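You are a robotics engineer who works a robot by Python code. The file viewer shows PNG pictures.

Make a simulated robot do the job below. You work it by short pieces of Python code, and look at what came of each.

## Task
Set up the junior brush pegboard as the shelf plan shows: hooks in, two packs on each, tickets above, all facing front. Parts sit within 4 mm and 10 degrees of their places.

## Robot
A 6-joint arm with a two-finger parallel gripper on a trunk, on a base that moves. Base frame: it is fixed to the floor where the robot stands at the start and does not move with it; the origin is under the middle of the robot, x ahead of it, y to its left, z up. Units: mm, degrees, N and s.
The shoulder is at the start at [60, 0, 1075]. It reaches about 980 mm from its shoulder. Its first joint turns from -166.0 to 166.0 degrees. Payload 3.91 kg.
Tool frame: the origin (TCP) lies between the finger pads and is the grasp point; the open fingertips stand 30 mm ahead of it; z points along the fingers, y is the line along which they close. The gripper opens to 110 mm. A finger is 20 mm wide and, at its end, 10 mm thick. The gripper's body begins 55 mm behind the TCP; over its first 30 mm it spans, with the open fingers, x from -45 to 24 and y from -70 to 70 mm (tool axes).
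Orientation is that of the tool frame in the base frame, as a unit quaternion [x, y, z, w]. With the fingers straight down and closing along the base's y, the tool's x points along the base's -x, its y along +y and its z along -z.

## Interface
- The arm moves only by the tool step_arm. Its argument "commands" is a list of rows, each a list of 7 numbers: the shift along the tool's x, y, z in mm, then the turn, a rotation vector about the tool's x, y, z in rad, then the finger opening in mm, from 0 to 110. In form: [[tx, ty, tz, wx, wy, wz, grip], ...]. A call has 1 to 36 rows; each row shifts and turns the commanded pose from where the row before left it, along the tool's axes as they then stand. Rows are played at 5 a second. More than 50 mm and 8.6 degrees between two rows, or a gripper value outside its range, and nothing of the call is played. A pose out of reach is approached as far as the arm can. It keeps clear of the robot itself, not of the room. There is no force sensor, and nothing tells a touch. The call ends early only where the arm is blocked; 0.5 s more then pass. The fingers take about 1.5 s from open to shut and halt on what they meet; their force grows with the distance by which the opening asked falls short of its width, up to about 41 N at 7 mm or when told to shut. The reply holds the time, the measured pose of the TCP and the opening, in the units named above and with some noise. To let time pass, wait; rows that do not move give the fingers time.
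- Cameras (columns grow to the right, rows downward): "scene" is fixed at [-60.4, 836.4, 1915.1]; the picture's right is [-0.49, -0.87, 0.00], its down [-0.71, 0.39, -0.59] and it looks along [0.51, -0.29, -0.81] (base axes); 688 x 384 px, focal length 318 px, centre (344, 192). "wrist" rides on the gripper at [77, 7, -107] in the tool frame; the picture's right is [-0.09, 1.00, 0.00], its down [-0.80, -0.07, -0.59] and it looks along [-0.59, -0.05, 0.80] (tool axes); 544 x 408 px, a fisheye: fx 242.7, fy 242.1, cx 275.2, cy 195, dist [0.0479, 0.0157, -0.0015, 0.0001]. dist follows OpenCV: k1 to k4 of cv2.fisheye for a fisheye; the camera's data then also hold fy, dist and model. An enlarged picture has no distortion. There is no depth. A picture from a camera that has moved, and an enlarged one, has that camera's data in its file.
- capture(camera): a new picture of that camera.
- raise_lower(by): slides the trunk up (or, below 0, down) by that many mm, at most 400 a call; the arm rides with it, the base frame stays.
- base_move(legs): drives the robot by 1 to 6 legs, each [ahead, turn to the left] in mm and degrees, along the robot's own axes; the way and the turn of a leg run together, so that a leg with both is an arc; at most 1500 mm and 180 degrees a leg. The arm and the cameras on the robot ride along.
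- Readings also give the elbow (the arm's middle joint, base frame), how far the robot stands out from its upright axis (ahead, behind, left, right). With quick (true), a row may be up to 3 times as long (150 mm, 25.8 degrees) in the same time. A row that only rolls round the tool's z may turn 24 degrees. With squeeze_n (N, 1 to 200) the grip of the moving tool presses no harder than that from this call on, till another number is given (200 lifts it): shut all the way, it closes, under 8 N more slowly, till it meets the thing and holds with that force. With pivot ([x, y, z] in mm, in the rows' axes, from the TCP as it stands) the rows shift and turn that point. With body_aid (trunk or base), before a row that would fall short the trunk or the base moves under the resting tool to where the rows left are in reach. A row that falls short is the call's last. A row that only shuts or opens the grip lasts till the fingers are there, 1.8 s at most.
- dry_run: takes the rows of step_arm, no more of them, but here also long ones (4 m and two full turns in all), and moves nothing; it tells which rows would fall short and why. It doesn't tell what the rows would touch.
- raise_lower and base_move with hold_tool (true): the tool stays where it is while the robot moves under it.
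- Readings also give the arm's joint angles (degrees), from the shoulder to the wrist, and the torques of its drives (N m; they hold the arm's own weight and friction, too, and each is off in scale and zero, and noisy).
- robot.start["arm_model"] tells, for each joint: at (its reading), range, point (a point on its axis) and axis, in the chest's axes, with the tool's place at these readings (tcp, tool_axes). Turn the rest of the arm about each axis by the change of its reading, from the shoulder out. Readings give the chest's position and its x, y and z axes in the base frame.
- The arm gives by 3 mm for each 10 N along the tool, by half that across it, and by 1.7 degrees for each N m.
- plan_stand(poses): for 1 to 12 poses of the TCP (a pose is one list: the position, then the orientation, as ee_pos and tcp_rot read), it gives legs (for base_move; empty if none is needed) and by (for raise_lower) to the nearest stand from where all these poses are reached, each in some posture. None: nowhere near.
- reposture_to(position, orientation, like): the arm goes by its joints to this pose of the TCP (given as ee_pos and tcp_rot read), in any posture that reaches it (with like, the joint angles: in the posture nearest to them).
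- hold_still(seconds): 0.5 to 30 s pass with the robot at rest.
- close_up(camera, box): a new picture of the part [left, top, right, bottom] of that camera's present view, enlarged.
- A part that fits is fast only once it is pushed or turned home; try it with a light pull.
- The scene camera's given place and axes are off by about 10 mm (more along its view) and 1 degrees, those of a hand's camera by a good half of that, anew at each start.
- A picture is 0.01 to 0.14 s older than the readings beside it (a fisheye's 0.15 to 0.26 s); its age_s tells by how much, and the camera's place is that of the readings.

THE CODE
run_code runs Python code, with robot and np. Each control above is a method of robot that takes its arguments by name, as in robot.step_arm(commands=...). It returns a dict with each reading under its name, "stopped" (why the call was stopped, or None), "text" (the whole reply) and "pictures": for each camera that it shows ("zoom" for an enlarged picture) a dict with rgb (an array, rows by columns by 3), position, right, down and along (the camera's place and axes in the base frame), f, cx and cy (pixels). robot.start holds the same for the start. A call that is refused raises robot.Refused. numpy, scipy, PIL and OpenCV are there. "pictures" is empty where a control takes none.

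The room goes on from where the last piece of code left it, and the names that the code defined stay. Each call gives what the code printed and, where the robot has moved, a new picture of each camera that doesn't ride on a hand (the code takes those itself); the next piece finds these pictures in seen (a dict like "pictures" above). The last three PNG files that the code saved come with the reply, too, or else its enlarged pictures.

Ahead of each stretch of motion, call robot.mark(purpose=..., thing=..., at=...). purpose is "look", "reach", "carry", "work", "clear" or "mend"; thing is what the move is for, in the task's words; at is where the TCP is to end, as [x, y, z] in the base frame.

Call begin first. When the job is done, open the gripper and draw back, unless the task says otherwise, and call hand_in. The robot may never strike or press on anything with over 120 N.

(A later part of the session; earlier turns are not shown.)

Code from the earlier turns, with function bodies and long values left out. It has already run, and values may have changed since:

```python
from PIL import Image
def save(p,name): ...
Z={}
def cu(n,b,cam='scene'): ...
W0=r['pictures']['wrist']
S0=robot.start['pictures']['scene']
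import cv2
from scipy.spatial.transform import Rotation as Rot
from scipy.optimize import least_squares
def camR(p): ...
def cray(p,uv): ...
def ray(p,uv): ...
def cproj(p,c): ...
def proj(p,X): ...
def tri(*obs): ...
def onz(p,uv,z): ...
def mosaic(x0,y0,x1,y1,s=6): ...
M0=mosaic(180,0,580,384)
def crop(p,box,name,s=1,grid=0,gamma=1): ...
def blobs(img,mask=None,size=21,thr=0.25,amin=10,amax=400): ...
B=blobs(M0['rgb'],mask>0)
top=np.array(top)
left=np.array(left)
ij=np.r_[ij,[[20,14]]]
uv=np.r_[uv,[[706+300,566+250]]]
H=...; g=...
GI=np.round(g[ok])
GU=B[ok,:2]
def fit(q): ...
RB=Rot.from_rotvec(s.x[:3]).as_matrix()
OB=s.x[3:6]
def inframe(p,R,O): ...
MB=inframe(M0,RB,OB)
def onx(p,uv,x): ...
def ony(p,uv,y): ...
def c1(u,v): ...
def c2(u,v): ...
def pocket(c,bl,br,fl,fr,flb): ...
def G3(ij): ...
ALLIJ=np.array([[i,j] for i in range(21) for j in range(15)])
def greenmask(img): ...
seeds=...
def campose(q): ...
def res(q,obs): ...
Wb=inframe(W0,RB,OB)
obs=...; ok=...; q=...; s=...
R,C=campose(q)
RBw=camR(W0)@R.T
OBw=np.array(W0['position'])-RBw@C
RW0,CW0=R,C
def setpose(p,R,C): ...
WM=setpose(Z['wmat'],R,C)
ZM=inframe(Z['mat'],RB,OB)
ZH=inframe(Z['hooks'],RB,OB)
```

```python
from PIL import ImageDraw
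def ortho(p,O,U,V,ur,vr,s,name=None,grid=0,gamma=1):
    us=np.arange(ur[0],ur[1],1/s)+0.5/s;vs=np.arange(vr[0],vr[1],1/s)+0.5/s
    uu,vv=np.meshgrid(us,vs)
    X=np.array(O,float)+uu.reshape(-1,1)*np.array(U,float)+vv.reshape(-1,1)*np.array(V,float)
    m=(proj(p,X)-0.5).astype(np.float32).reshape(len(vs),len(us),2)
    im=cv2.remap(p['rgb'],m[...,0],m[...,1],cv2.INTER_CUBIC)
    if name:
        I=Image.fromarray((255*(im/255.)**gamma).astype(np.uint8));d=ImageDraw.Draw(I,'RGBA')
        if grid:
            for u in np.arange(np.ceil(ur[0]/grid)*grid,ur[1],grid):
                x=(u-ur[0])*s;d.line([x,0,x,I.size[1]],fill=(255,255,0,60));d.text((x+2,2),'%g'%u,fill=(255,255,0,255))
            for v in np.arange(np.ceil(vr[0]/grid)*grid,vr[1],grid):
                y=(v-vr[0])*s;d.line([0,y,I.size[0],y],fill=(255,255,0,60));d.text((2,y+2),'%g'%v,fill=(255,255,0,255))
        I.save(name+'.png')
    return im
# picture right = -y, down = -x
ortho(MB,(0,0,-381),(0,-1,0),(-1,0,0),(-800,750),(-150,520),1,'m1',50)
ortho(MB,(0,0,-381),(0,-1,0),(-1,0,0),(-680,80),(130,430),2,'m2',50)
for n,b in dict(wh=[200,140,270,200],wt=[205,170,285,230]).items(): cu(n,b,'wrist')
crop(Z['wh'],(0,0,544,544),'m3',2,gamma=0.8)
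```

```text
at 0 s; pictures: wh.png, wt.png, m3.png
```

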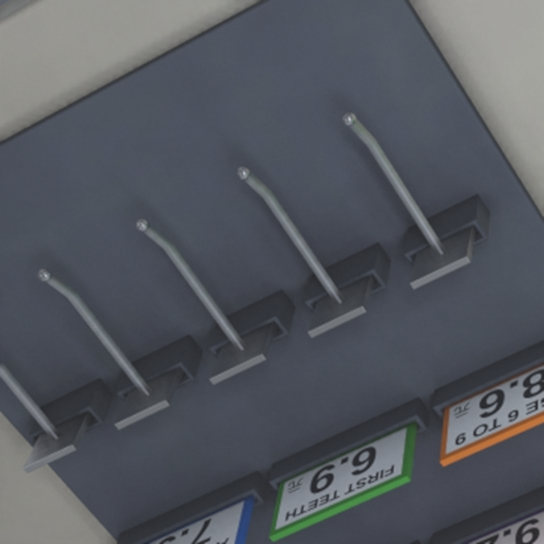

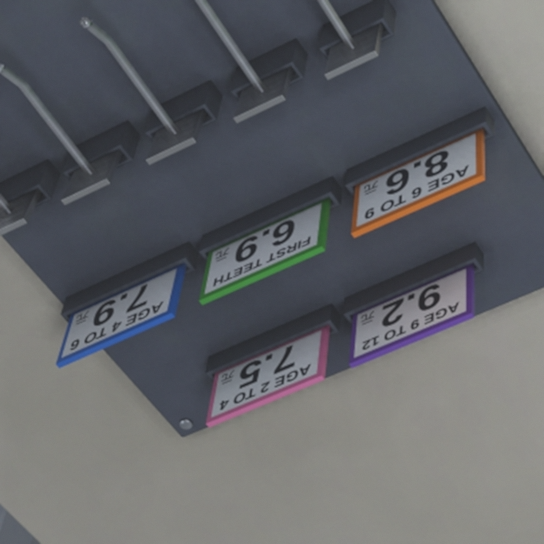

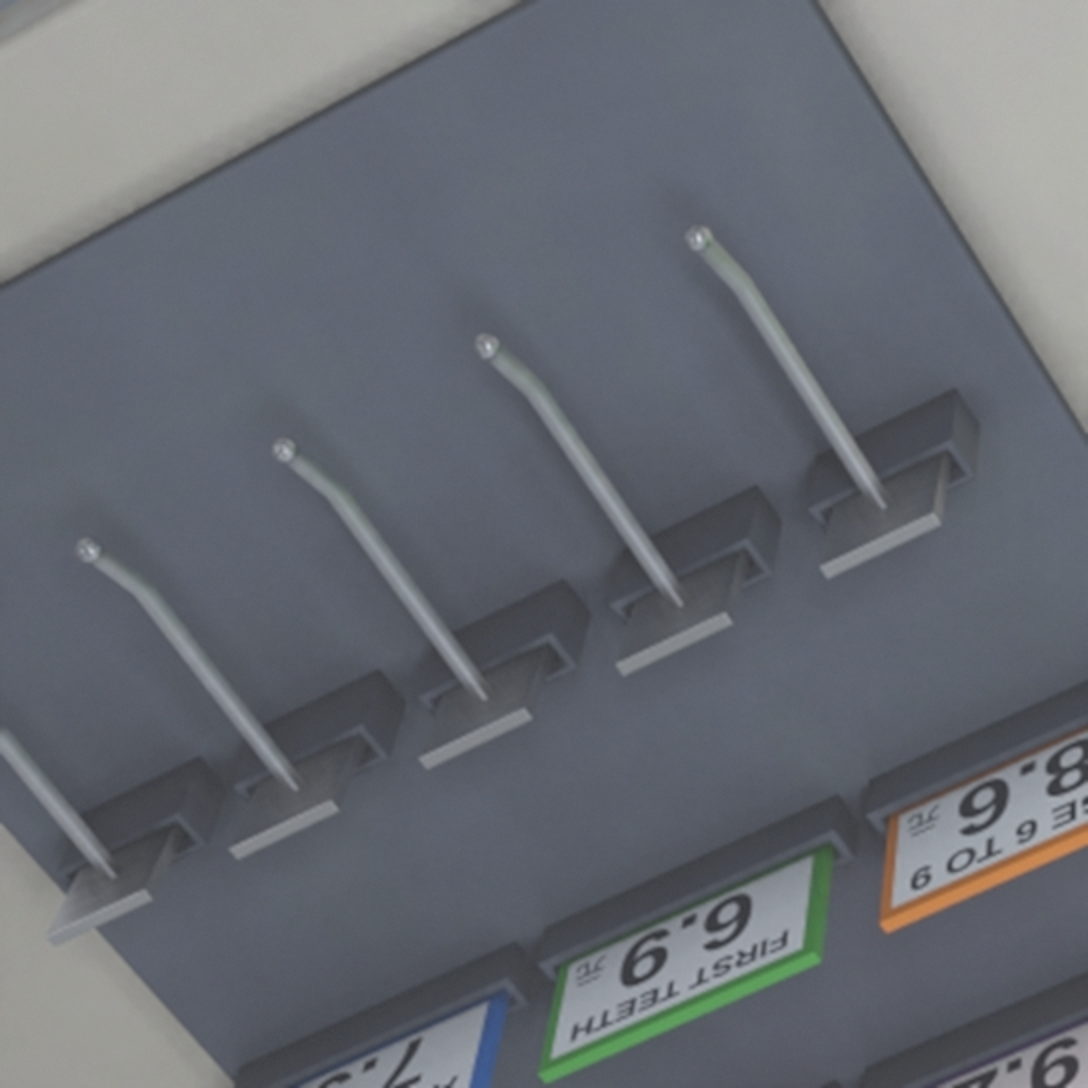

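View /workdir/runs/start0/m1.png

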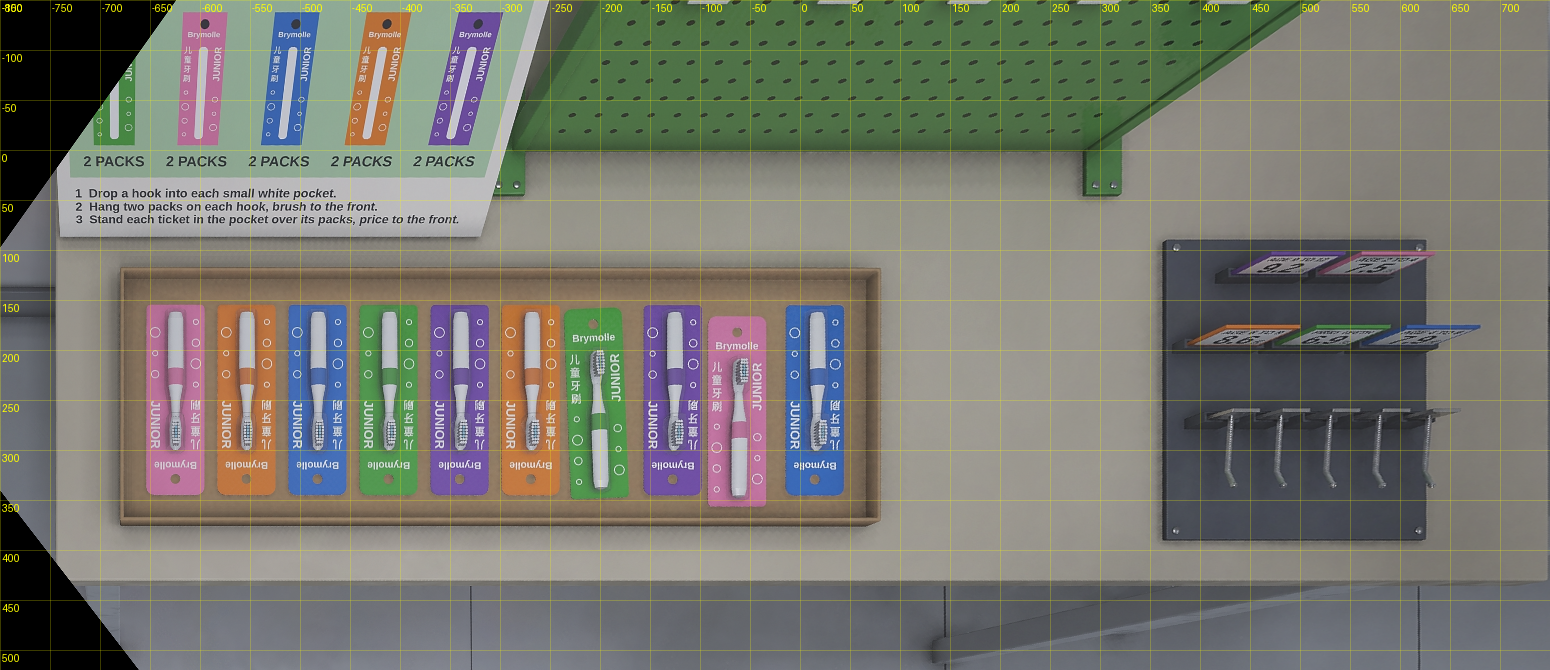

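View /workdir/runs/start0/m2.png

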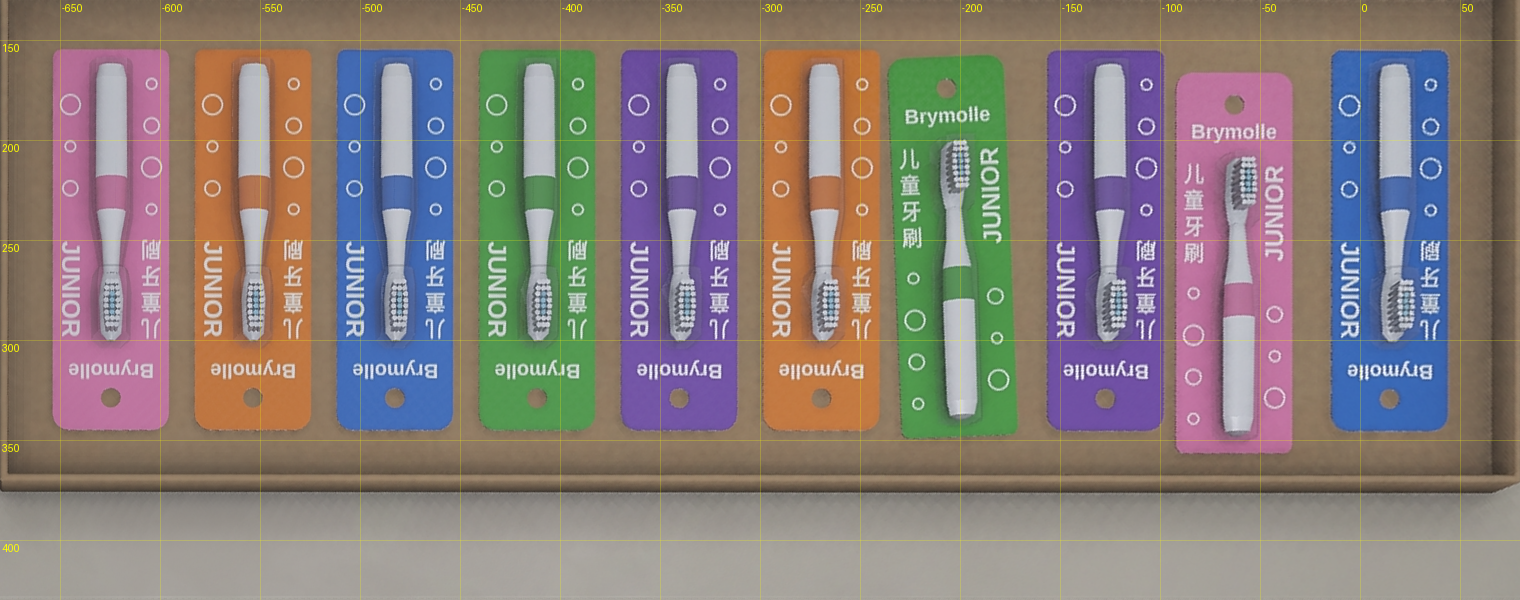

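```python
crop(M0,(1340,720,1600,940),'m1',4,gamma=0.75)
crop(M0,(1220,660,1460,900),'m2',4,gamma=0.75)
crop(Z['wt'],(40,90,520,450),'m3',2.5,gamma=0.8)
```

```text
at 0 s; pictures: m1.png, m2.png, m3.png
```

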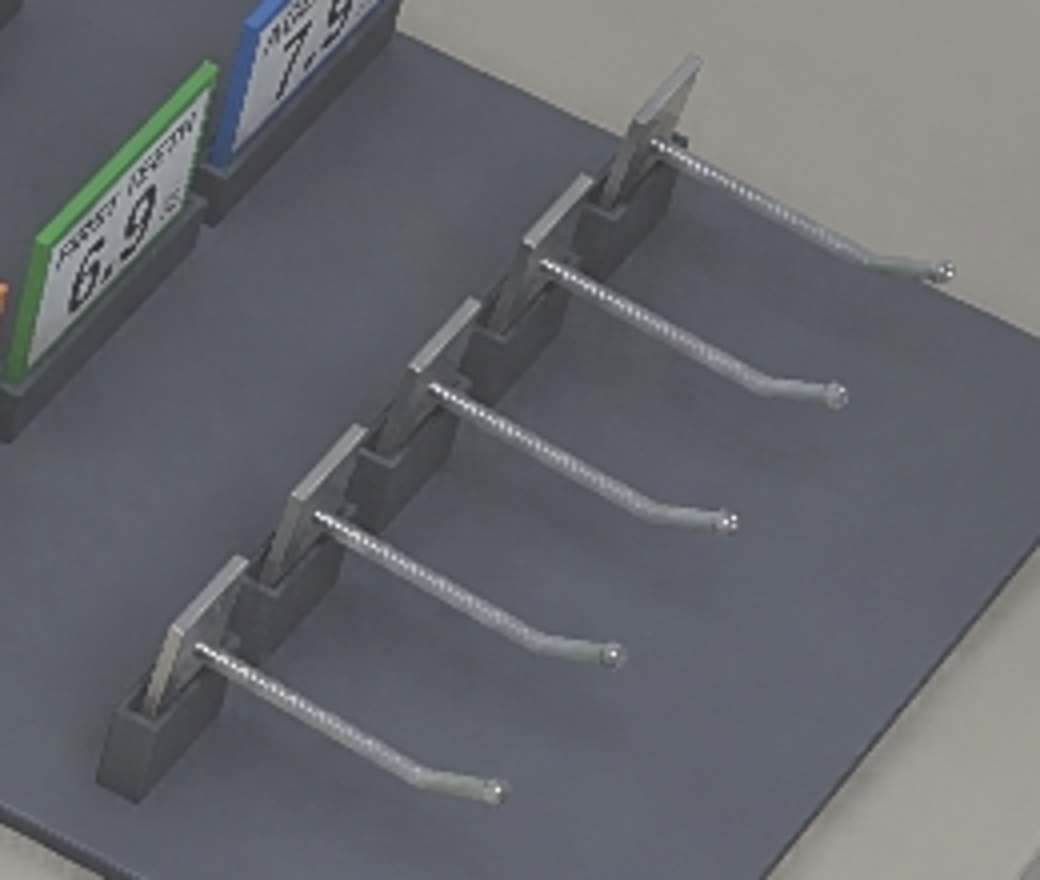

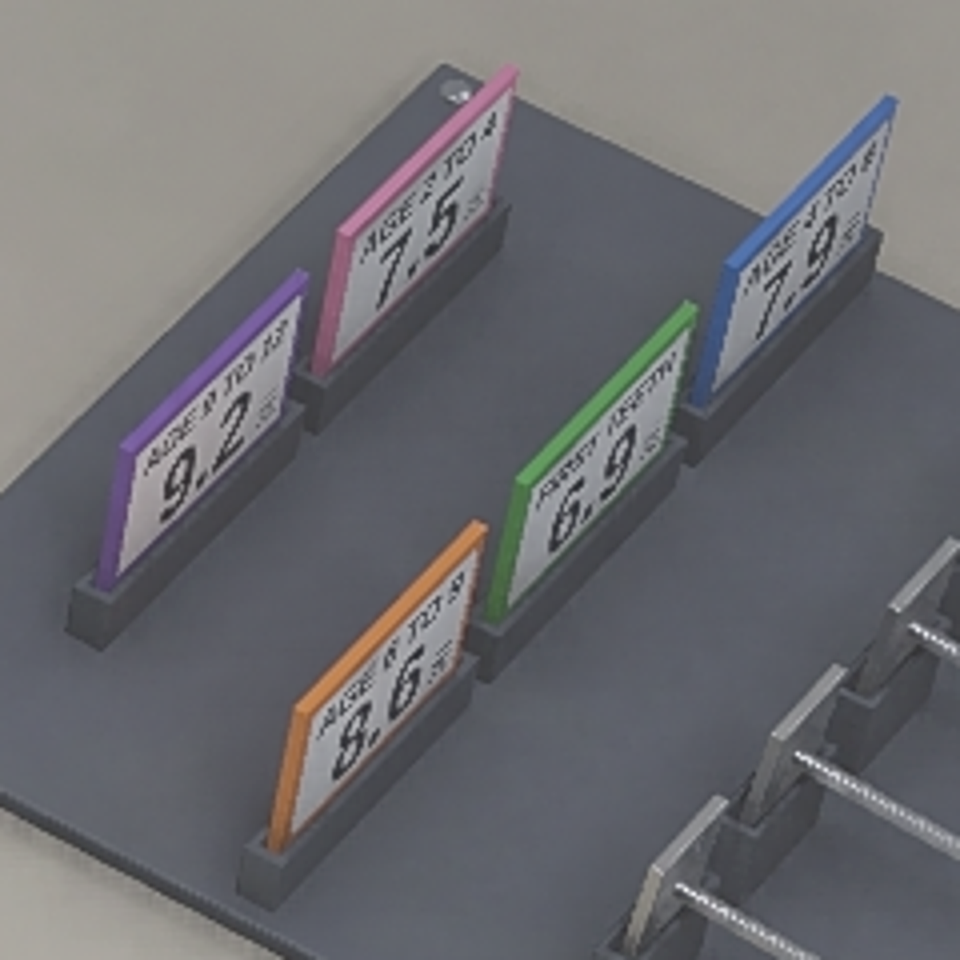

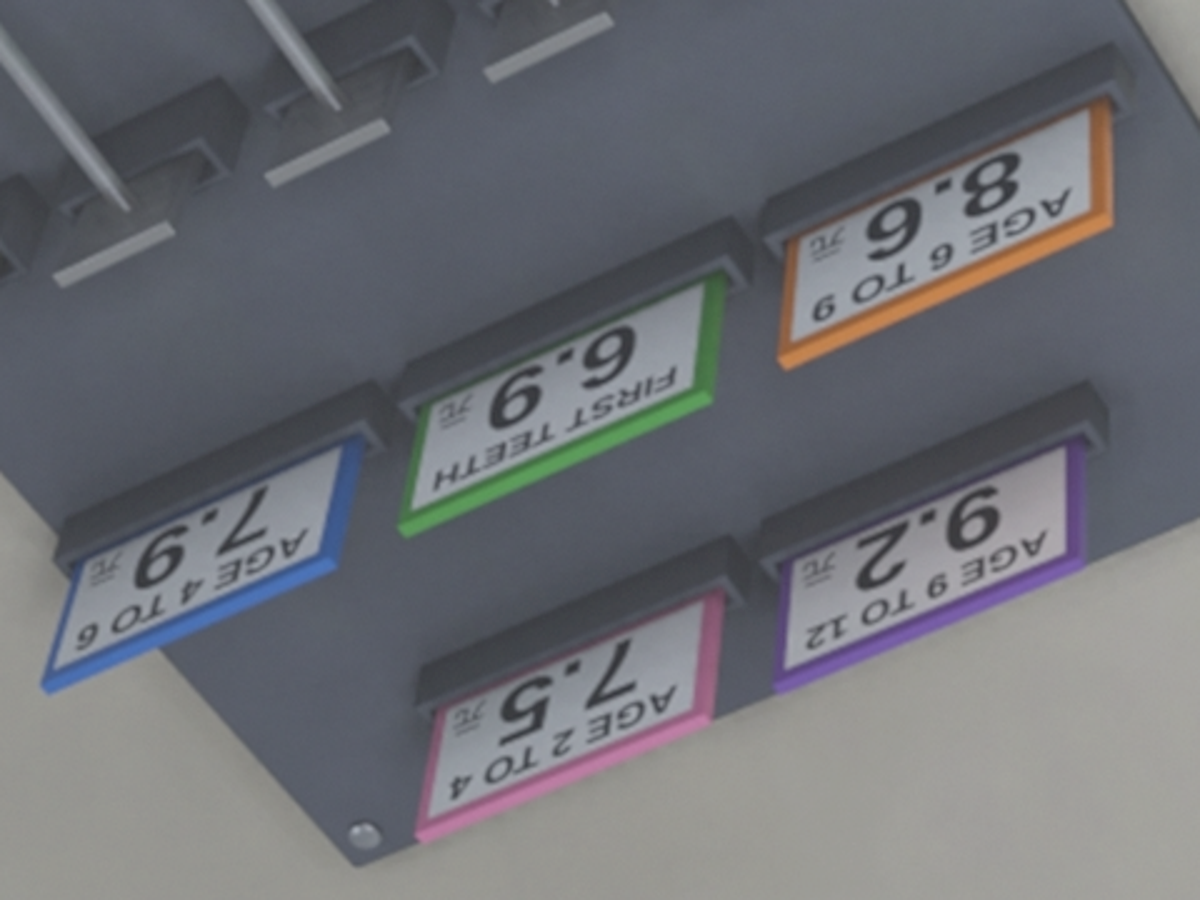

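```python
WH=setpose(Z['wh'],RW0,CW0);WT=setpose(Z['wt'],RW0,CW0)
a=lambda u,v:(MB,(1340+u/4,720+v/4)); b=lambda u,v:(WH,(u/2,v/2))
for n,s_,w_ in [('tip1',(496,792),(698,238)),('tip2',(613,655),(486,346)),('tip3',(727,521),(283,450)),('tip4',(836,394),(88,550)),
  ('bend1',(420,777),(745,284)),('bend2',(540,645),(535,387)),('bend3',(655,512),(336,490)),('bend4',(763,386),(143,592)),
  ('root1',(198,647),(880,500)),('root2',(317,515),(677,598)),('root3',(432,387),(483,693)),('root4',(544,263),(294,785)),('root5',(652,144),(111,872)),
  ('top front left1',(181,634),(935,513)),('top back left1',(170,629),(941,525)),('top front right1',(249,561),(821,568)),('top back right1',(238,556),(827,580)),
  ('holder top front left',(156,726),(963,479)),('holder bottom front left',(136,801),(957,389))]:
    print(n,tri(a(*s_),b(*w_)))
a=lambda u,v:(MB,(1220+u/4,660+v/4)); b=lambda u,v:(WT,(40+u/2.5,90+v/2.5))
for n,s_,w_ in [('orange TFL',(308,714),(1107,212)),('orange TBL',(295,708),(1113,225)),('orange TFR',(488,526),(779,357)),
 ('green TFL',(530,485),(706,390)),('green TFR',(699,308),(398,526)),('blue TFL',(739,268),(330,557)),('blue TFR',(898,101),(41,682)),
 ('purple TFL',(134,452),(1081,557)),('purple TFR',(309,275),(773,684)),('pink TFL',(350,238),(706,711)),('pink TFR',(520,70),(414,832)),
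 ('holder top FL',(281,868),(1118,89)),('holder bot FL',(272,908),(1113,43))]:
    print(n,tri(a(*s_),b(*w_)))
```

```text
tip1 (array([-345.57, -399.45, -346.12]), [0.0, 0.0])
tip2 (array([-345.62, -447.75, -346.07]), [0.0, 0.0])
tip3 (array([-345.86, -495.46, -345.16]), [0.1, 0.1])
tip4 (array([-345.7 , -543.72, -345.69]), [0.1, 0.1])
bend1 (array([-330.45, -398.8 , -351.75]), [0.5, 0.5])
bend2 (array([-331.03, -447.13, -352.26]), [0.3, 0.3])
bend3 (array([-331.32, -494.48, -350.81]), [0.2, 0.2])
bend4 (array([-330.26, -543.92, -352.43]), [0.2, 0.2])
root1 (array([-278.21, -399.49, -348.82]), [0.7, 0.7])
root2 (array([-278.19, -447.55, -348.71]), [0.7, 0.7])
root3 (array([-278.16, -495.14, -348.21]), [0.6, 0.6])
root4 (array([-277.94, -543.45, -348.42]), [0.4, 0.4])
root5 (array([-277.57, -592.31, -349.64]), [0.4, 0.4])
top front left1 (array([-278.46, -386.05, -333.62]), [0.1, 0.1])
top back left1 (array([-275.62, -386.45, -334.04]), [0.2, 0.2])
top front right1 (array([-278.86, -411.84, -332.88]), [0.1, 0.1])
top back right1 (array([-275.97, -412.33, -333.36]), [0.3, 0.3])
holder top front left (array([-276.5 , -382.88, -354.34]), [3.6, 3.6])
holder bottom front left (array([-279.76, -382.24, -378.1 ]), [0.3, 0.3])
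orange TFL (array([-201.91, -373.74, -326.68]), [0.1, 0.1])
orange TBL (array([-198.52, -374.31, -327.36]), [0.0, 0.0])
orange TFR (array([-201.99, -443.53, -326.38]), [0.3, 0.3])
green TFL (array([-202.35, -459.37, -325.98]), [0.0, 0.0])
green TFR (array([-201.91, -529.57, -326.64]), [0.1, 0.1])
blue TFL (array([-202.45, -544.95, -325.66]), [0.0, 0.0])
blue TFR (array([-201.8 , -615.37, -327.16]), [0.3, 0.3])
purple TFL (array([-132.5 , -416.41, -326.02]), [0.0, 0.0])
purple TFR (array([-131.5 , -487.02, -327.25]), [0.3, 0.3])
pink TFL (array([-132.09, -502.36, -326.95]), [0.2, 0.2])
pink TFR (array([-131.74, -573.17, -327.61]), [0.2, 0.2])
holder top FL (array([-203.56, -370.34, -365.33]), [1.0, 1.0])
holder bot FL (array([-204.26, -370.57, -378.36]), [0.3, 0.3])
at 0 s; pictures: none, as the robot has not moved
```

```python
crop(M0,(1660,0,2160,680),'m1',1.7,gamma=0.8)
crop(M0,(260,1750,600,2070),'m2',3.3,gamma=1.2)
p=cu('fl',[130,145,215,230],'wrist');p2=cu('fr',[350,130,435,215],'wrist')
Image.fromarray((255*(np.hstack([p['rgb'],p2['rgb']])/255.)**0.6).astype(np.uint8)).save('m3.png')
```

```text
at 0 s; pictures: fl.png, fr.png, m3.png
```

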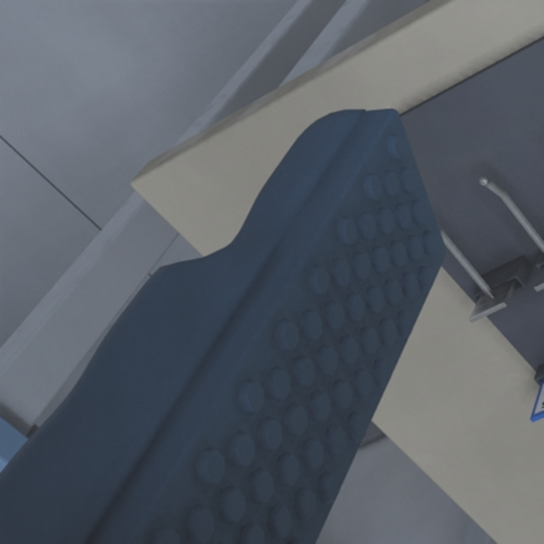

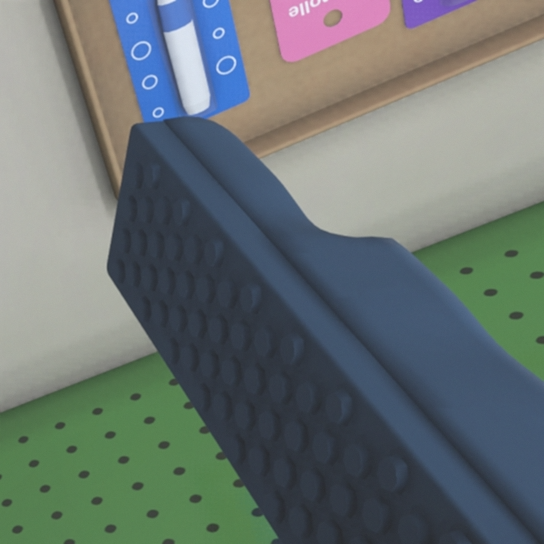

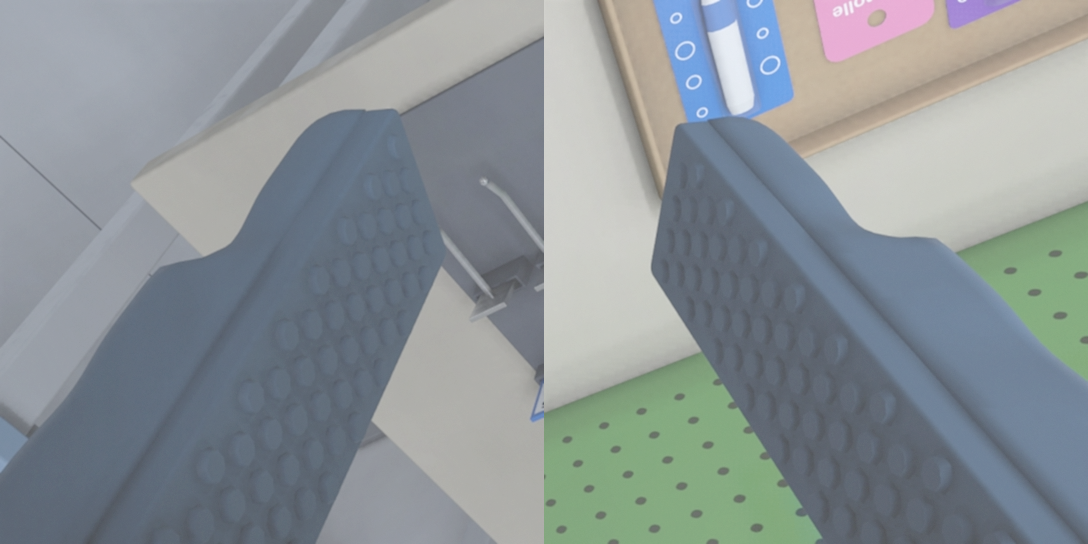

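View /workdir/runs/start0/m1.png

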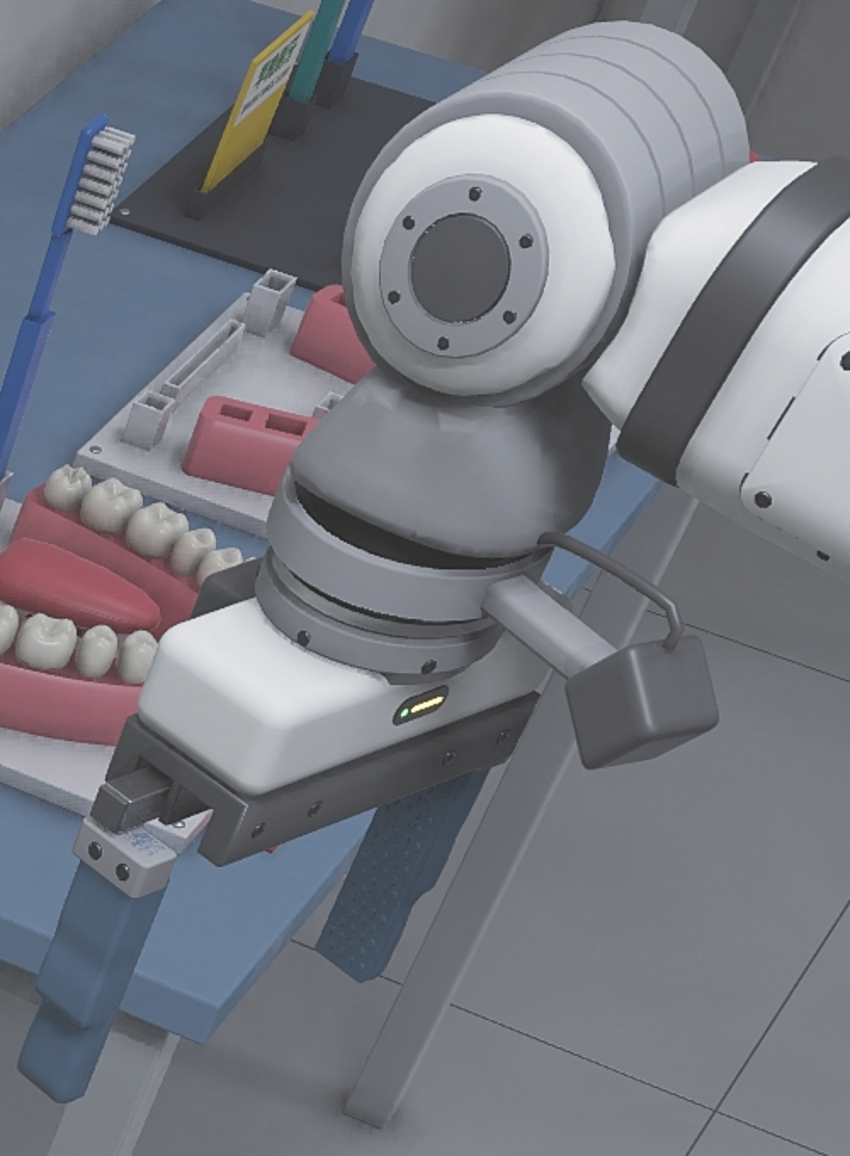

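View /workdir/runs/start0/m2.png

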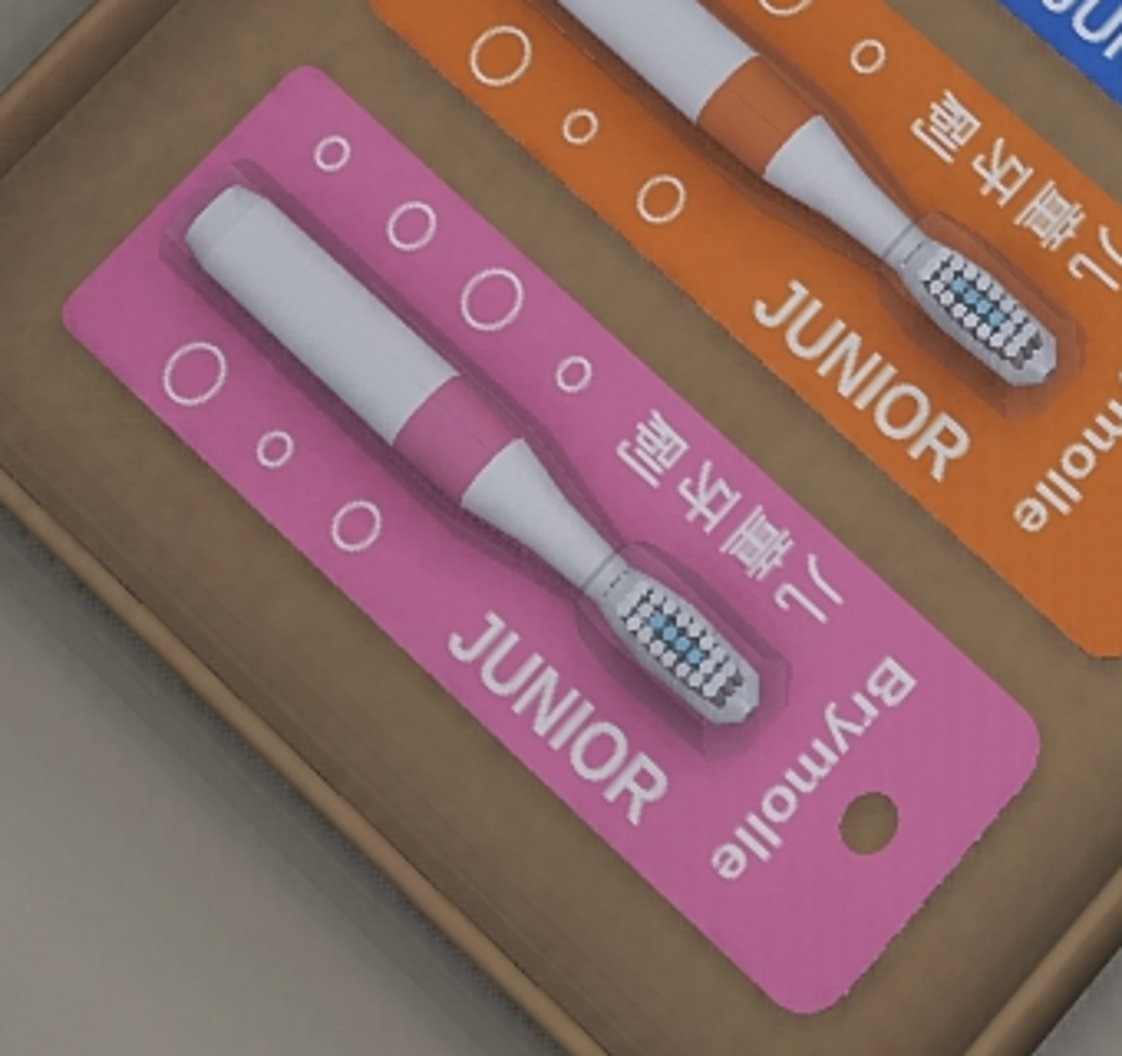

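```python
AM=robot.start['arm_model']
IDX=[0,1,3,4,5,6]
AX=np.array(AM['axis'],float)[IDX];AX/=np.linalg.norm(AX,axis=1)[:,None]
PT=np.array(AM['point'],float)[IDX];Q0=np.array(AM['at'],float)[IDX];RG=np.array(AM['range'],float)[IDX]
TC0=np.array(AM['tcp'],float);u_,s_,v_=np.linalg.svd(np.array(AM['tool_axes'],float).T);TR0=u_@v_
def T_(R,p):
    T=np.eye(4);T[:3,:3]=R;T[:3,3]=p;return T
inv=np.linalg.inv
def Rz(a):return Rot.from_euler('z',a,degrees=True).as_matrix()
def Ry(a):return Rot.from_euler('y',a,degrees=True).as_matrix()
def Rx(a):return Rot.from_euler('x',a,degrees=True).as_matrix()
def ap(T,X): return np.asarray(X,float)@T[:3,:3].T+T[:3,3]
def fk(q,full=False):
    R=np.eye(3);t=np.zeros(3);ax=[];pt=[]
    for i in range(6):
        ax.append(R@AX[i]);pt.append(R@PT[i]+t)
        Ri=cv2.Rodrigues(AX[i]*np.radians(q[i]-Q0[i]))[0]
        t=t+R@(PT[i]-Ri@PT[i]);R=R@Ri
    T=T_(R@TR0,R@TC0+t)
    return (T,np.array(ax),np.array(pt)) if full else T
def ik(T,q,n=60):
    q=np.array(q,float)
    for _ in range(n):
        F,ax,pt=fk(q,True)
        e=np.r_[T[:3,3]-F[:3,3],200*Rot.from_matrix(T[:3,:3]@F[:3,:3].T).as_rotvec()]
        if np.linalg.norm(e)<0.05:break
        J=np.r_[np.cross(ax,F[:3,3]-pt).T,200*ax.T]
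        dq=J.T@np.linalg.solve(J@J.T+9*np.eye(6),e)
        q+=np.degrees(dq*min(1,0.3/np.abs(dq).max()))
    return q,np.linalg.norm(e)
# board frame in the base frame (first guess, weighted to the wrist camera)
TB=T_(Rz(23.12),[805,484,1168])
def tool(p,pitch,roll=0,yaw=0): return T_(Rz(yaw)@Ry(90+pitch)@Rz(roll),p)
def toolat(pB,ptool,pitch,roll=0,yaw=0):
    T=tool([0,0,0],pitch,roll,yaw);T[:3,3]=np.array(pB,float)-T[:3,:3]@np.array(ptool,float);return T
CH=T_(np.eye(3),[0,0,1075])
print('chest in B',(inv(TB)@CH)[:3,3],'tcp',ap(inv(TB),robot.start['ee_pos']))
HY=[-399.4,-447.5,-495.4,-543.6,-591.8];PY=[204.3-105.05*i for i in range(5)]
for pitch in(40,50):
  for y in HY:
    print(pitch,'pick',y,*ik(inv(CH)@TB@toolat([-308,y,-350],[0,0,17],pitch),[10,50,70,-60,40,60]))
  for y in PY:
    for z in(-100,-135):
        print(pitch,'put',y,z,*ik(inv(CH)@TB@toolat([-36,y,z],[0,0,17],pitch-3),[-30,50,50,0,40,0]))
# fingers in the wrist camera, tool frame
TT0=T_(Rot.from_quat(robot.start['tcp_rot']).as_matrix(),robot.start['ee_pos'])
XN=inv(TT0)@T_(camR(W0),W0['position']);print(XN)
for n,uv,y in[('fl',(398,110),-55),('fl',(445,250),-55),('fr',(134,125),55),('fr',(107,268),55)]:
    print(ony(setpose(Z[n],XN[:3,:3],XN[:3,3]),uv,y))
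```

```text
chest in B [-930.39 -129.04  -93.  ] tcp [-509.95 -214.16  176.3 ]
40 pick -399.4 [   8.72   49.58  114.36 -222.08   37.08  194.01] 0.0004929877963521505
40 pick -447.5 [  13.46   51.15  109.28 -231.4    35.73  199.98] 0.017596787039150564
40 pick -495.4 [  17.66   53.12  103.4  -241.13   34.84  207.1 ] 0.02837232665617333
40 pick -543.6 [ 21.43  55.56  96.62 -71.23 -34.59  35.24] 0.007346197627744326
40 pick -591.8 [ 24.76  58.51  88.85 -81.4  -35.08  44.12] 0.00013415186289435148
40 put 204.3 -100 [-51.46  65.72  30.69 -36.1   40.03  47.16] 0.0007477950623871877
40 put 204.3 -135 [-51.46  66.41  34.68 -39.77  36.33  51.82] 0.0010015306672590486
40 put 99.25000000000001 -100 [-43.96  53.76  54.43 -39.98  26.23  49.85] 0.0002497848376789939
40 put 99.25000000000001 -135 [-43.96  55.52  56.53 -45.66  23.39  56.1 ] 0.007676496259698067
40 put -5.799999999999983 -100 [-35.63  48.2   65.16 -35.4   17.36  41.75] 0.013524270175889546
40 put -5.799999999999983 -135 [-35.63  50.24  66.95 -43.98  14.41  50.67] 0.003846422963361098
40 put -110.84999999999997 -100 [-26.74  45.8   69.73 -14.15  11.87  16.04] 0.0014109596463426995
40 put -110.84999999999997 -135 [-26.74  47.94  71.43 -20.65   8.2   22.64] 0.017141699285819875
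40 put -215.89999999999998 -100 [-17.67  46.07  69.22  20.39  12.59 -23.22] 0.01646516963833039
40 put -215.89999999999998 -135 [-17.67  48.19  70.93  28.72   9.09 -31.71] 0.027497623477330133
50 pick -399.4 [  7.05  47.38 111.05 -53.95 -23.55  27.55] 0.0005072492333795035
50 pick -447.5 [ 11.66  49.18 106.01 -66.72 -23.53  36.85] 0.00013081262163103339
50 pick -495.4 [ 15.8   51.38 100.15 -79.56 -24.25  46.84] 0.0005376221072114457
50 pick -543.6 [ 19.52  54.06  93.34 -91.91 -25.83  56.92] 0.005053991203585173
50 pick -591.8 [  22.85   57.26   85.5  -103.16  -28.34   66.48] 0.009140809417231508
50 put 204.3 -100 [-50.55  77.72   2.02 -19.93  62.08  30.14] 18.33745797476916
50 put 204.3 -135 [-50.55  78.17   6.3  -21.17  57.76  32.31] 14.826004938126273
50 put 99.25000000000001 -100 [-43.24  58.62  40.43 -20.67  41.62  30.75] 0.0016153429068944132
50 put 99.25000000000001 -135 [-43.24  59.55  44.01 -22.69  37.43  33.37] 0.0015665062274413757
50 put -5.799999999999983 -100 [-35.17  51.6   54.11 -15.21  32.85  21.74] 0.003384491690054362
50 put -5.799999999999983 -135 [-35.17  53.07  56.76 -17.13  28.89  23.98] 0.015720131494753473
50 put -110.84999999999997 -100 [-26.6   48.81  59.43  -4.91  28.9    6.85] 0.00036344576612551736
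50 put -110.84999999999997 -135 [-26.6   50.44  61.86  -5.65  24.85   7.67] 0.0018777404672294393
50 put -215.89999999999998 -100 [-17.87  49.11  58.85   7.32  29.35 -10.23] 0.016363790482669664
50 put -215.89999999999998 -135 [-17.87  50.73  61.3    8.39  25.32 -11.44] 0.016615000292287557
[[  -0.09   -0.8    -0.59   78.1 ]
 [   1.     -0.07   -0.05    6.3 ]
 [  -0.     -0.59    0.8  -106.2 ]
 [   0.      0.      0.      1.  ]]
[ 12.73 -55.    30.58]
[ -7.02 -55.    30.46]
[23.12 55.   10.48]
[ 5.95 55.   10.91]
at 0 s; pictures: none, as the robot has not moved
```

```python
from math import comb
from scipy.spatial.transform import Slerp
def TT(r): return T_(Rot.from_quat(r['tcp_rot']).as_matrix(),r['ee_pos'])
def chest(r):
    u,s,v=np.linalg.svd(np.array(r['chest axes'],float).T);return T_(u@v,r['chest position'])
ST=dict(cmd=T_(Ry(180),[420.4,86.4,1344.7]),q=Q0.copy(),ch=CH.copy(),g=110)
TB=T_(Rz(23.12),[808,482,1163])
def ss(x): x=np.clip(x,0,1);return x*x*(3-2*x)
def lin_ease(x,e=0.2):
    x=np.clip(x,0,1);v=1/(1-e)
    return np.where(x<e,v*x*x/(2*e),np.where(x>1-e,1-v*(1-x)**2/(2*e),v*(x-e/2)))
def seg(T,via=(),v=230,g=None,gat=0,rot=(0,1),rf=None,stop=False): return dict(T=T,via=via,v=v,g=g,gat=gat,rot=rot,rf=rf,stop=stop)
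def plan(segs,acc=450,wmax=40,qmax=70,show=True,T0=None,q0=None,ch=None):
    """segments in the board frame; returns rows etc."""
    A=inv(TB)@ST['cmd'] if T0 is None else T0
    P=[A[:3,3]];Rs=[A[:3,:3]];V=[0];Gs=[ST['g']];g=ST['g']
    for s in segs:
        Bt=s['T'];cp=np.array([A[:3,3],*s['via'],Bt[:3,3]],float);n=len(cp)-1
        bez=lambda u:sum(comb(n,k)*np.outer(u**k*(1-u)**(n-k),cp[k]) for k in range(n+1))
        ud=np.linspace(0,1,400);L=np.r_[0,np.cumsum(np.linalg.norm(np.diff(bez(ud),axis=0),axis=1))]
        N=int(np.clip(L[-1]/4,12,150));f=np.linspace(0,1,N+1)[1:]
        pts=bez(np.interp(f*L[-1],L,ud) if L[-1]>1e-6 else f)
        w=lin_ease((f-s['rot'][0])/(s['rot'][1]-s['rot'][0]))
        if s['rf'] is None: rr=Slerp([0,1],Rot.from_matrix([A[:3,:3],Bt[:3,:3]]))(np.clip(w,0,1)).as_matrix()
        else: rr=[s['rf'](x) for x in w]
        for k in range(N):
            if s['g'] is not None and f[k]>=s['gat']: g=s['g']
            P.append(pts[k]);Rs.append(rr[k]);V.append(s['v']);Gs.append(g)
        if s['stop']:V[-1]=8
        A=Bt
    P=np.array(P);RR=Rot.from_matrix(np.array(Rs));V=np.array(V,float)
    q=ST['q'].copy() if q0 is None else np.array(q0,float);Qs=[];E=[];K=inv(ST['ch'] if ch is None else ch)@TB
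    for p,r in zip(P,Rs):
        q,e=ik(K@T_(r,p),q,15);Qs.append(q);E.append(e)
    Qs=np.array(Qs)
    ds=np.maximum.reduce([np.linalg.norm(np.diff(P,axis=0),axis=1),np.degrees((RR[:-1].inv()*RR[1:]).magnitude())*230/wmax,np.abs(np.diff(Qs,axis=0)).max(1)*230/qmax])+1e-6
    V[0]=V[-1]=0
    for i in range(1,len(V)):V[i]=min(V[i],np.sqrt(V[i-1]**2+2*acc*ds[i-1]))
    for i in range(len(V)-2,-1,-1):V[i]=min(V[i],np.sqrt(V[i+1]**2+2*acc*ds[i]))
    t=np.r_[0,np.cumsum(2*ds/(V[1:]+V[:-1]))];n=max(1,int(np.ceil(t[-1]/0.2)))
    ts=np.linspace(0,t[-1],n+1);ts[-1]=t[-1]
    Pp=np.c_[[np.interp(ts,t,P[:,k]) for k in range(3)]].T;Rp=Slerp(t,RR)(ts)
    Ts=[T_(r,p) for r,p in zip(Rp.as_matrix(),Pp)]
    gs=[Gs[min(np.searchsorted(t,x),len(Gs)-1)] for x in ts[1:]]
    rows=[]
    for a,b,g in zip(Ts[:-1],Ts[1:],gs):
        D=inv(a)@b;rows.append([*map(float,D[:3,3]),*map(float,Rot.from_matrix(D[:3,:3]).as_rotvec()),float(g)])
    marg=np.minimum(Qs-RG[:,0],RG[:,1]-Qs).min(0)
    if show:print('rows',n,'ikerr %.1f'%max(E),'qend',Qs[-1].round(0),'margin',marg.round(0),'min|J6| %.0f'%np.abs(Qs[:,4]).min())
    return dict(rows=rows,Ts=Ts,Qs=Qs,err=max(E),marg=marg,end=TB@Ts[-1],g=gs[-1])
LOG=[]
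def upd(r):
    ST['q']=np.array(r['joint angles'],float)[IDX];ST['ch']=chest(r);ST['r']=r
def go(pl,purpose,thing,**kw):
    assert pl['err']<2 and pl['marg'].min()>1,(pl['err'],pl['marg'])
    robot.mark(purpose=purpose,thing=thing,at=[float(round(x,1)) for x in pl['end'][:3,3]])
    rows=pl['rows']
    for i in range(0,len(rows),36):
        r=robot.step_arm(commands=rows[i:i+36],**kw);upd(r)
        if r['stopped']:
            print('STOPPED',r['text']);ST['cmd']=TT(r);raise RuntimeError('stopped')
    ST['cmd']=pl['end'];ST['g']=pl['g']
    D=inv(TB)@TT(r);Cc=inv(TB)@ST['cmd']
    print(purpose,'t',r['t'],'B',D[:3,3],'err',D[:3,3]-Cc[:3,3],np.degrees(Rot.from_matrix(D[:3,:3]@Cc[:3,:3].T).as_rotvec()),'w',r['gripper_width'],'q',ST['q'].round(0))
    if np.linalg.norm(D[:3,3]-Cc[:3,3])>6: print(r['text']);raise RuntimeError('off')
    return r
def cur(): return inv(TB)@ST['cmd']
def sh(T,d):
    T=T.copy();T[:3,3]+=np.array(d,float);return T
GP=np.array([0,0,17.])
G=toolat([-308,HY[4],-350.5],GP,43)
pre=sh(G,[-35,0,55])
pl=plan([seg(pre,via=[[-480,-450,60],pre[:3,3]+[-60,0,95]],g=32,gat=0.3,rot=(0.05,0.9))])
print(pl['Qs'][::15].round(0))
print(robot.dry_run(commands=pl['rows'])['text'])
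```

```text
rows 18 ikerr 0.0 qend [  27.   51.   94.   89.   34. -128.] margin [135.  67.  38.  75.  20.  44.] min|J6| 33
[[ -13.   -5.   89.    0.   95.   13.]
 [  -6.   -2.   92.    0.   90.    5.]
 [   1.   -1.   96.    1.   81.   -4.]
 [   8.    1.  101.    5.   68.  -15.]
 [  14.    4.  105.   11.   55.  -27.]
 [  19.    9.  108.   21.   44.  -43.]
 [  23.   16.  109.   37.   36.  -65.]
 [  26.   24.  109.   59.   33.  -92.]
 [  28.   33.  106.   77.   34. -115.]
 [  28.   42.  100.   85.   35. -124.]
 [  27.   51.   94.   89.   34. -128.]]
every row is in reach
at 0 s; pictures: scene
```

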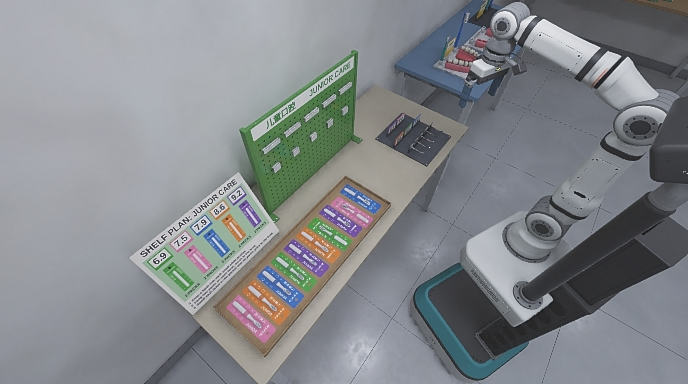

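```python
def toolpose(n=6):
    Ts=[]
    for i in range(n):
        p=robot.capture(camera='wrist')['pictures']['wrist'];Ts.append(T_(camR(p),p['position']))
    Ts=np.array(Ts);Rm=Rot.from_matrix(Ts[:,:3,:3]).mean()
    sd=(Ts[:,:3,3].std(0),np.degrees((Rm.inv()*Rot.from_matrix(Ts[:,:3,:3])).as_rotvec()).std(0))
    return T_(Rm.as_matrix(),Ts[:,:3,3].mean(0)),p,sd
C0,_,sd=toolpose(10);print(C0,sd)
r=go(pl,'reach','hook')
C1,W1,sd=toolpose(10);print(C1,sd)
print(r['text'])
print(inv(ST['cmd'])@C1, inv(T_(Ry(180),[420.4,86.4,1344.7]))@C0)
Image.fromarray(W1['rgb']).resize((1088,816),Image.LANCZOS).save('w.png')
```

```text
[[   0.09    0.8     0.59  342.  ]
 [   1.     -0.07   -0.05   93.1 ]
 [   0.      0.59   -0.8  1450.5 ]
 [   0.      0.      0.      1.  ]] (array([0., 0., 0.]), array([0., 0., 0.]))
reach t 4.2 B [-354.75 -592.27 -284.  ] err [ 0.68 -0.47 -0.09] [0.08 0.08 0.17] w 32.0 q [  27.   51.   94.   89.   34. -128.]
[[  -0.34    0.13    0.93  592.  ]
 [   0.94   -0.02    0.34 -247.8 ]
 [   0.06    0.99   -0.12  895.4 ]
 [   0.      0.      0.      1.  ]] (array([0., 0., 0.]), array([0., 0., 0.]))
t: 4.2
ee_pos: [714.3, -202.0, 879.0]
tcp_rot: [-0.185, 0.899, 0.081, 0.39]
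gripper_width: 32.0
joint angles: [26.8, 50.8, 0.0, 93.8, 88.7, 34.0, -127.6]
joint torques: [-0.21, -25.98, 0.38, -4.76, 0.52, 0.51, -0.02]
elbow: [356.2, -146.4, 1294.8]
joints allow a turn about the tool's z of: [300.0, -40.0]
trunk travel left (down, up): [-500.0, 110.0]
robot x, y, heading: [0.7, 0.6, 0.3]
stands out: [751.0, 260.0, 266.0, 320.0]
chest position: [0.9, -1.1, 1075.2]
chest axes: [[1.0, 0.0, -0.0001], [0.0, 1.0, 0.0], [0.0001, 0.0, 1.0]]
[[  -0.09   -0.8    -0.59   76.58]
 [   1.     -0.07   -0.05    5.43]
 [   0.     -0.59    0.8  -106.04]
 [   0.      0.      0.      1.  ]] [[  -0.09   -0.8    -0.59   78.4 ]
 [   1.     -0.07   -0.05    6.7 ]
 [  -0.     -0.59    0.8  -105.8 ]
 [   0.      0.      0.      1.  ]]
at 4 s; pictures: scene, w.png
```

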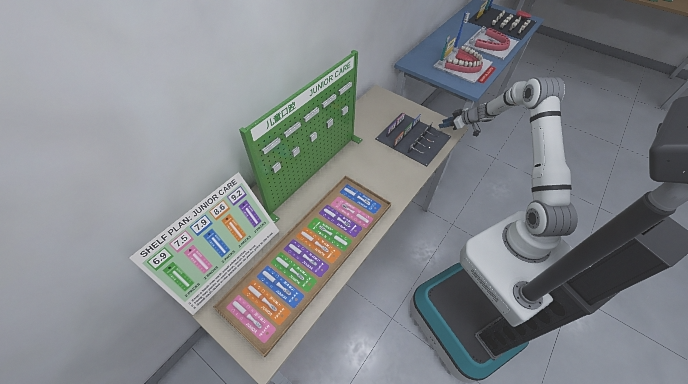

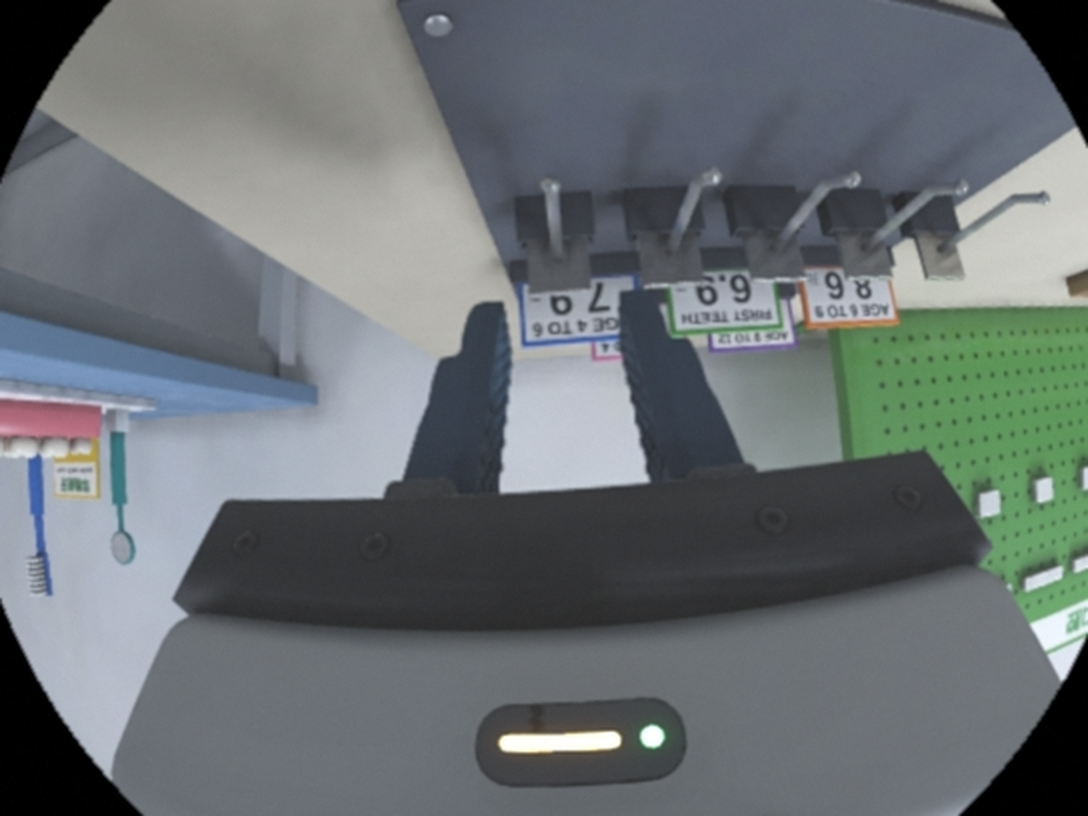

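```python
def wz(b): return robot.close_up(camera='wrist',box=[int(x) for x in b])['pictures']['zoom']
def sz(b): return robot.close_up(camera='scene',box=[int(x) for x in b])['pictures']['zoom']
def szat(X,w=114):
    u,v=proj(inframe(S0,RB,OB),X)[0];h=w*384/688
    return inframe(sz([u-w/2,v-h/2,u+w/2,v+h/2]),RB,OB)
def gam(im,g): return (255*(im/255.)**g).astype(np.uint8)
def show(name,ims,s=1,g=1,flip=False):
    im=np.hstack([i['rgb'] if isinstance(i,dict) else i for i in ims])
    Image.fromarray(gam(im,g)).resize((int(im.shape[1]*s),int(im.shape[0]*s)),Image.BICUBIC).save(name+'.png')
V1=dict(a=wz([235,80,335,180]),b=wz([310,70,420,180]),c=wz([410,70,530,180]),d=wz([425,150,530,240]),e=wz([195,0,260,60]))
S1=szat([-320,-592,-330],100)
show('m1',[V1['a'],V1['b']],1.5,0.7);show('m2',[V1['c'],V1['d']],1.5,0.7);show('m3',[S1],2,0.7)
```

```text
at 4 s; pictures: m1.png, m2.png, m3.png
```

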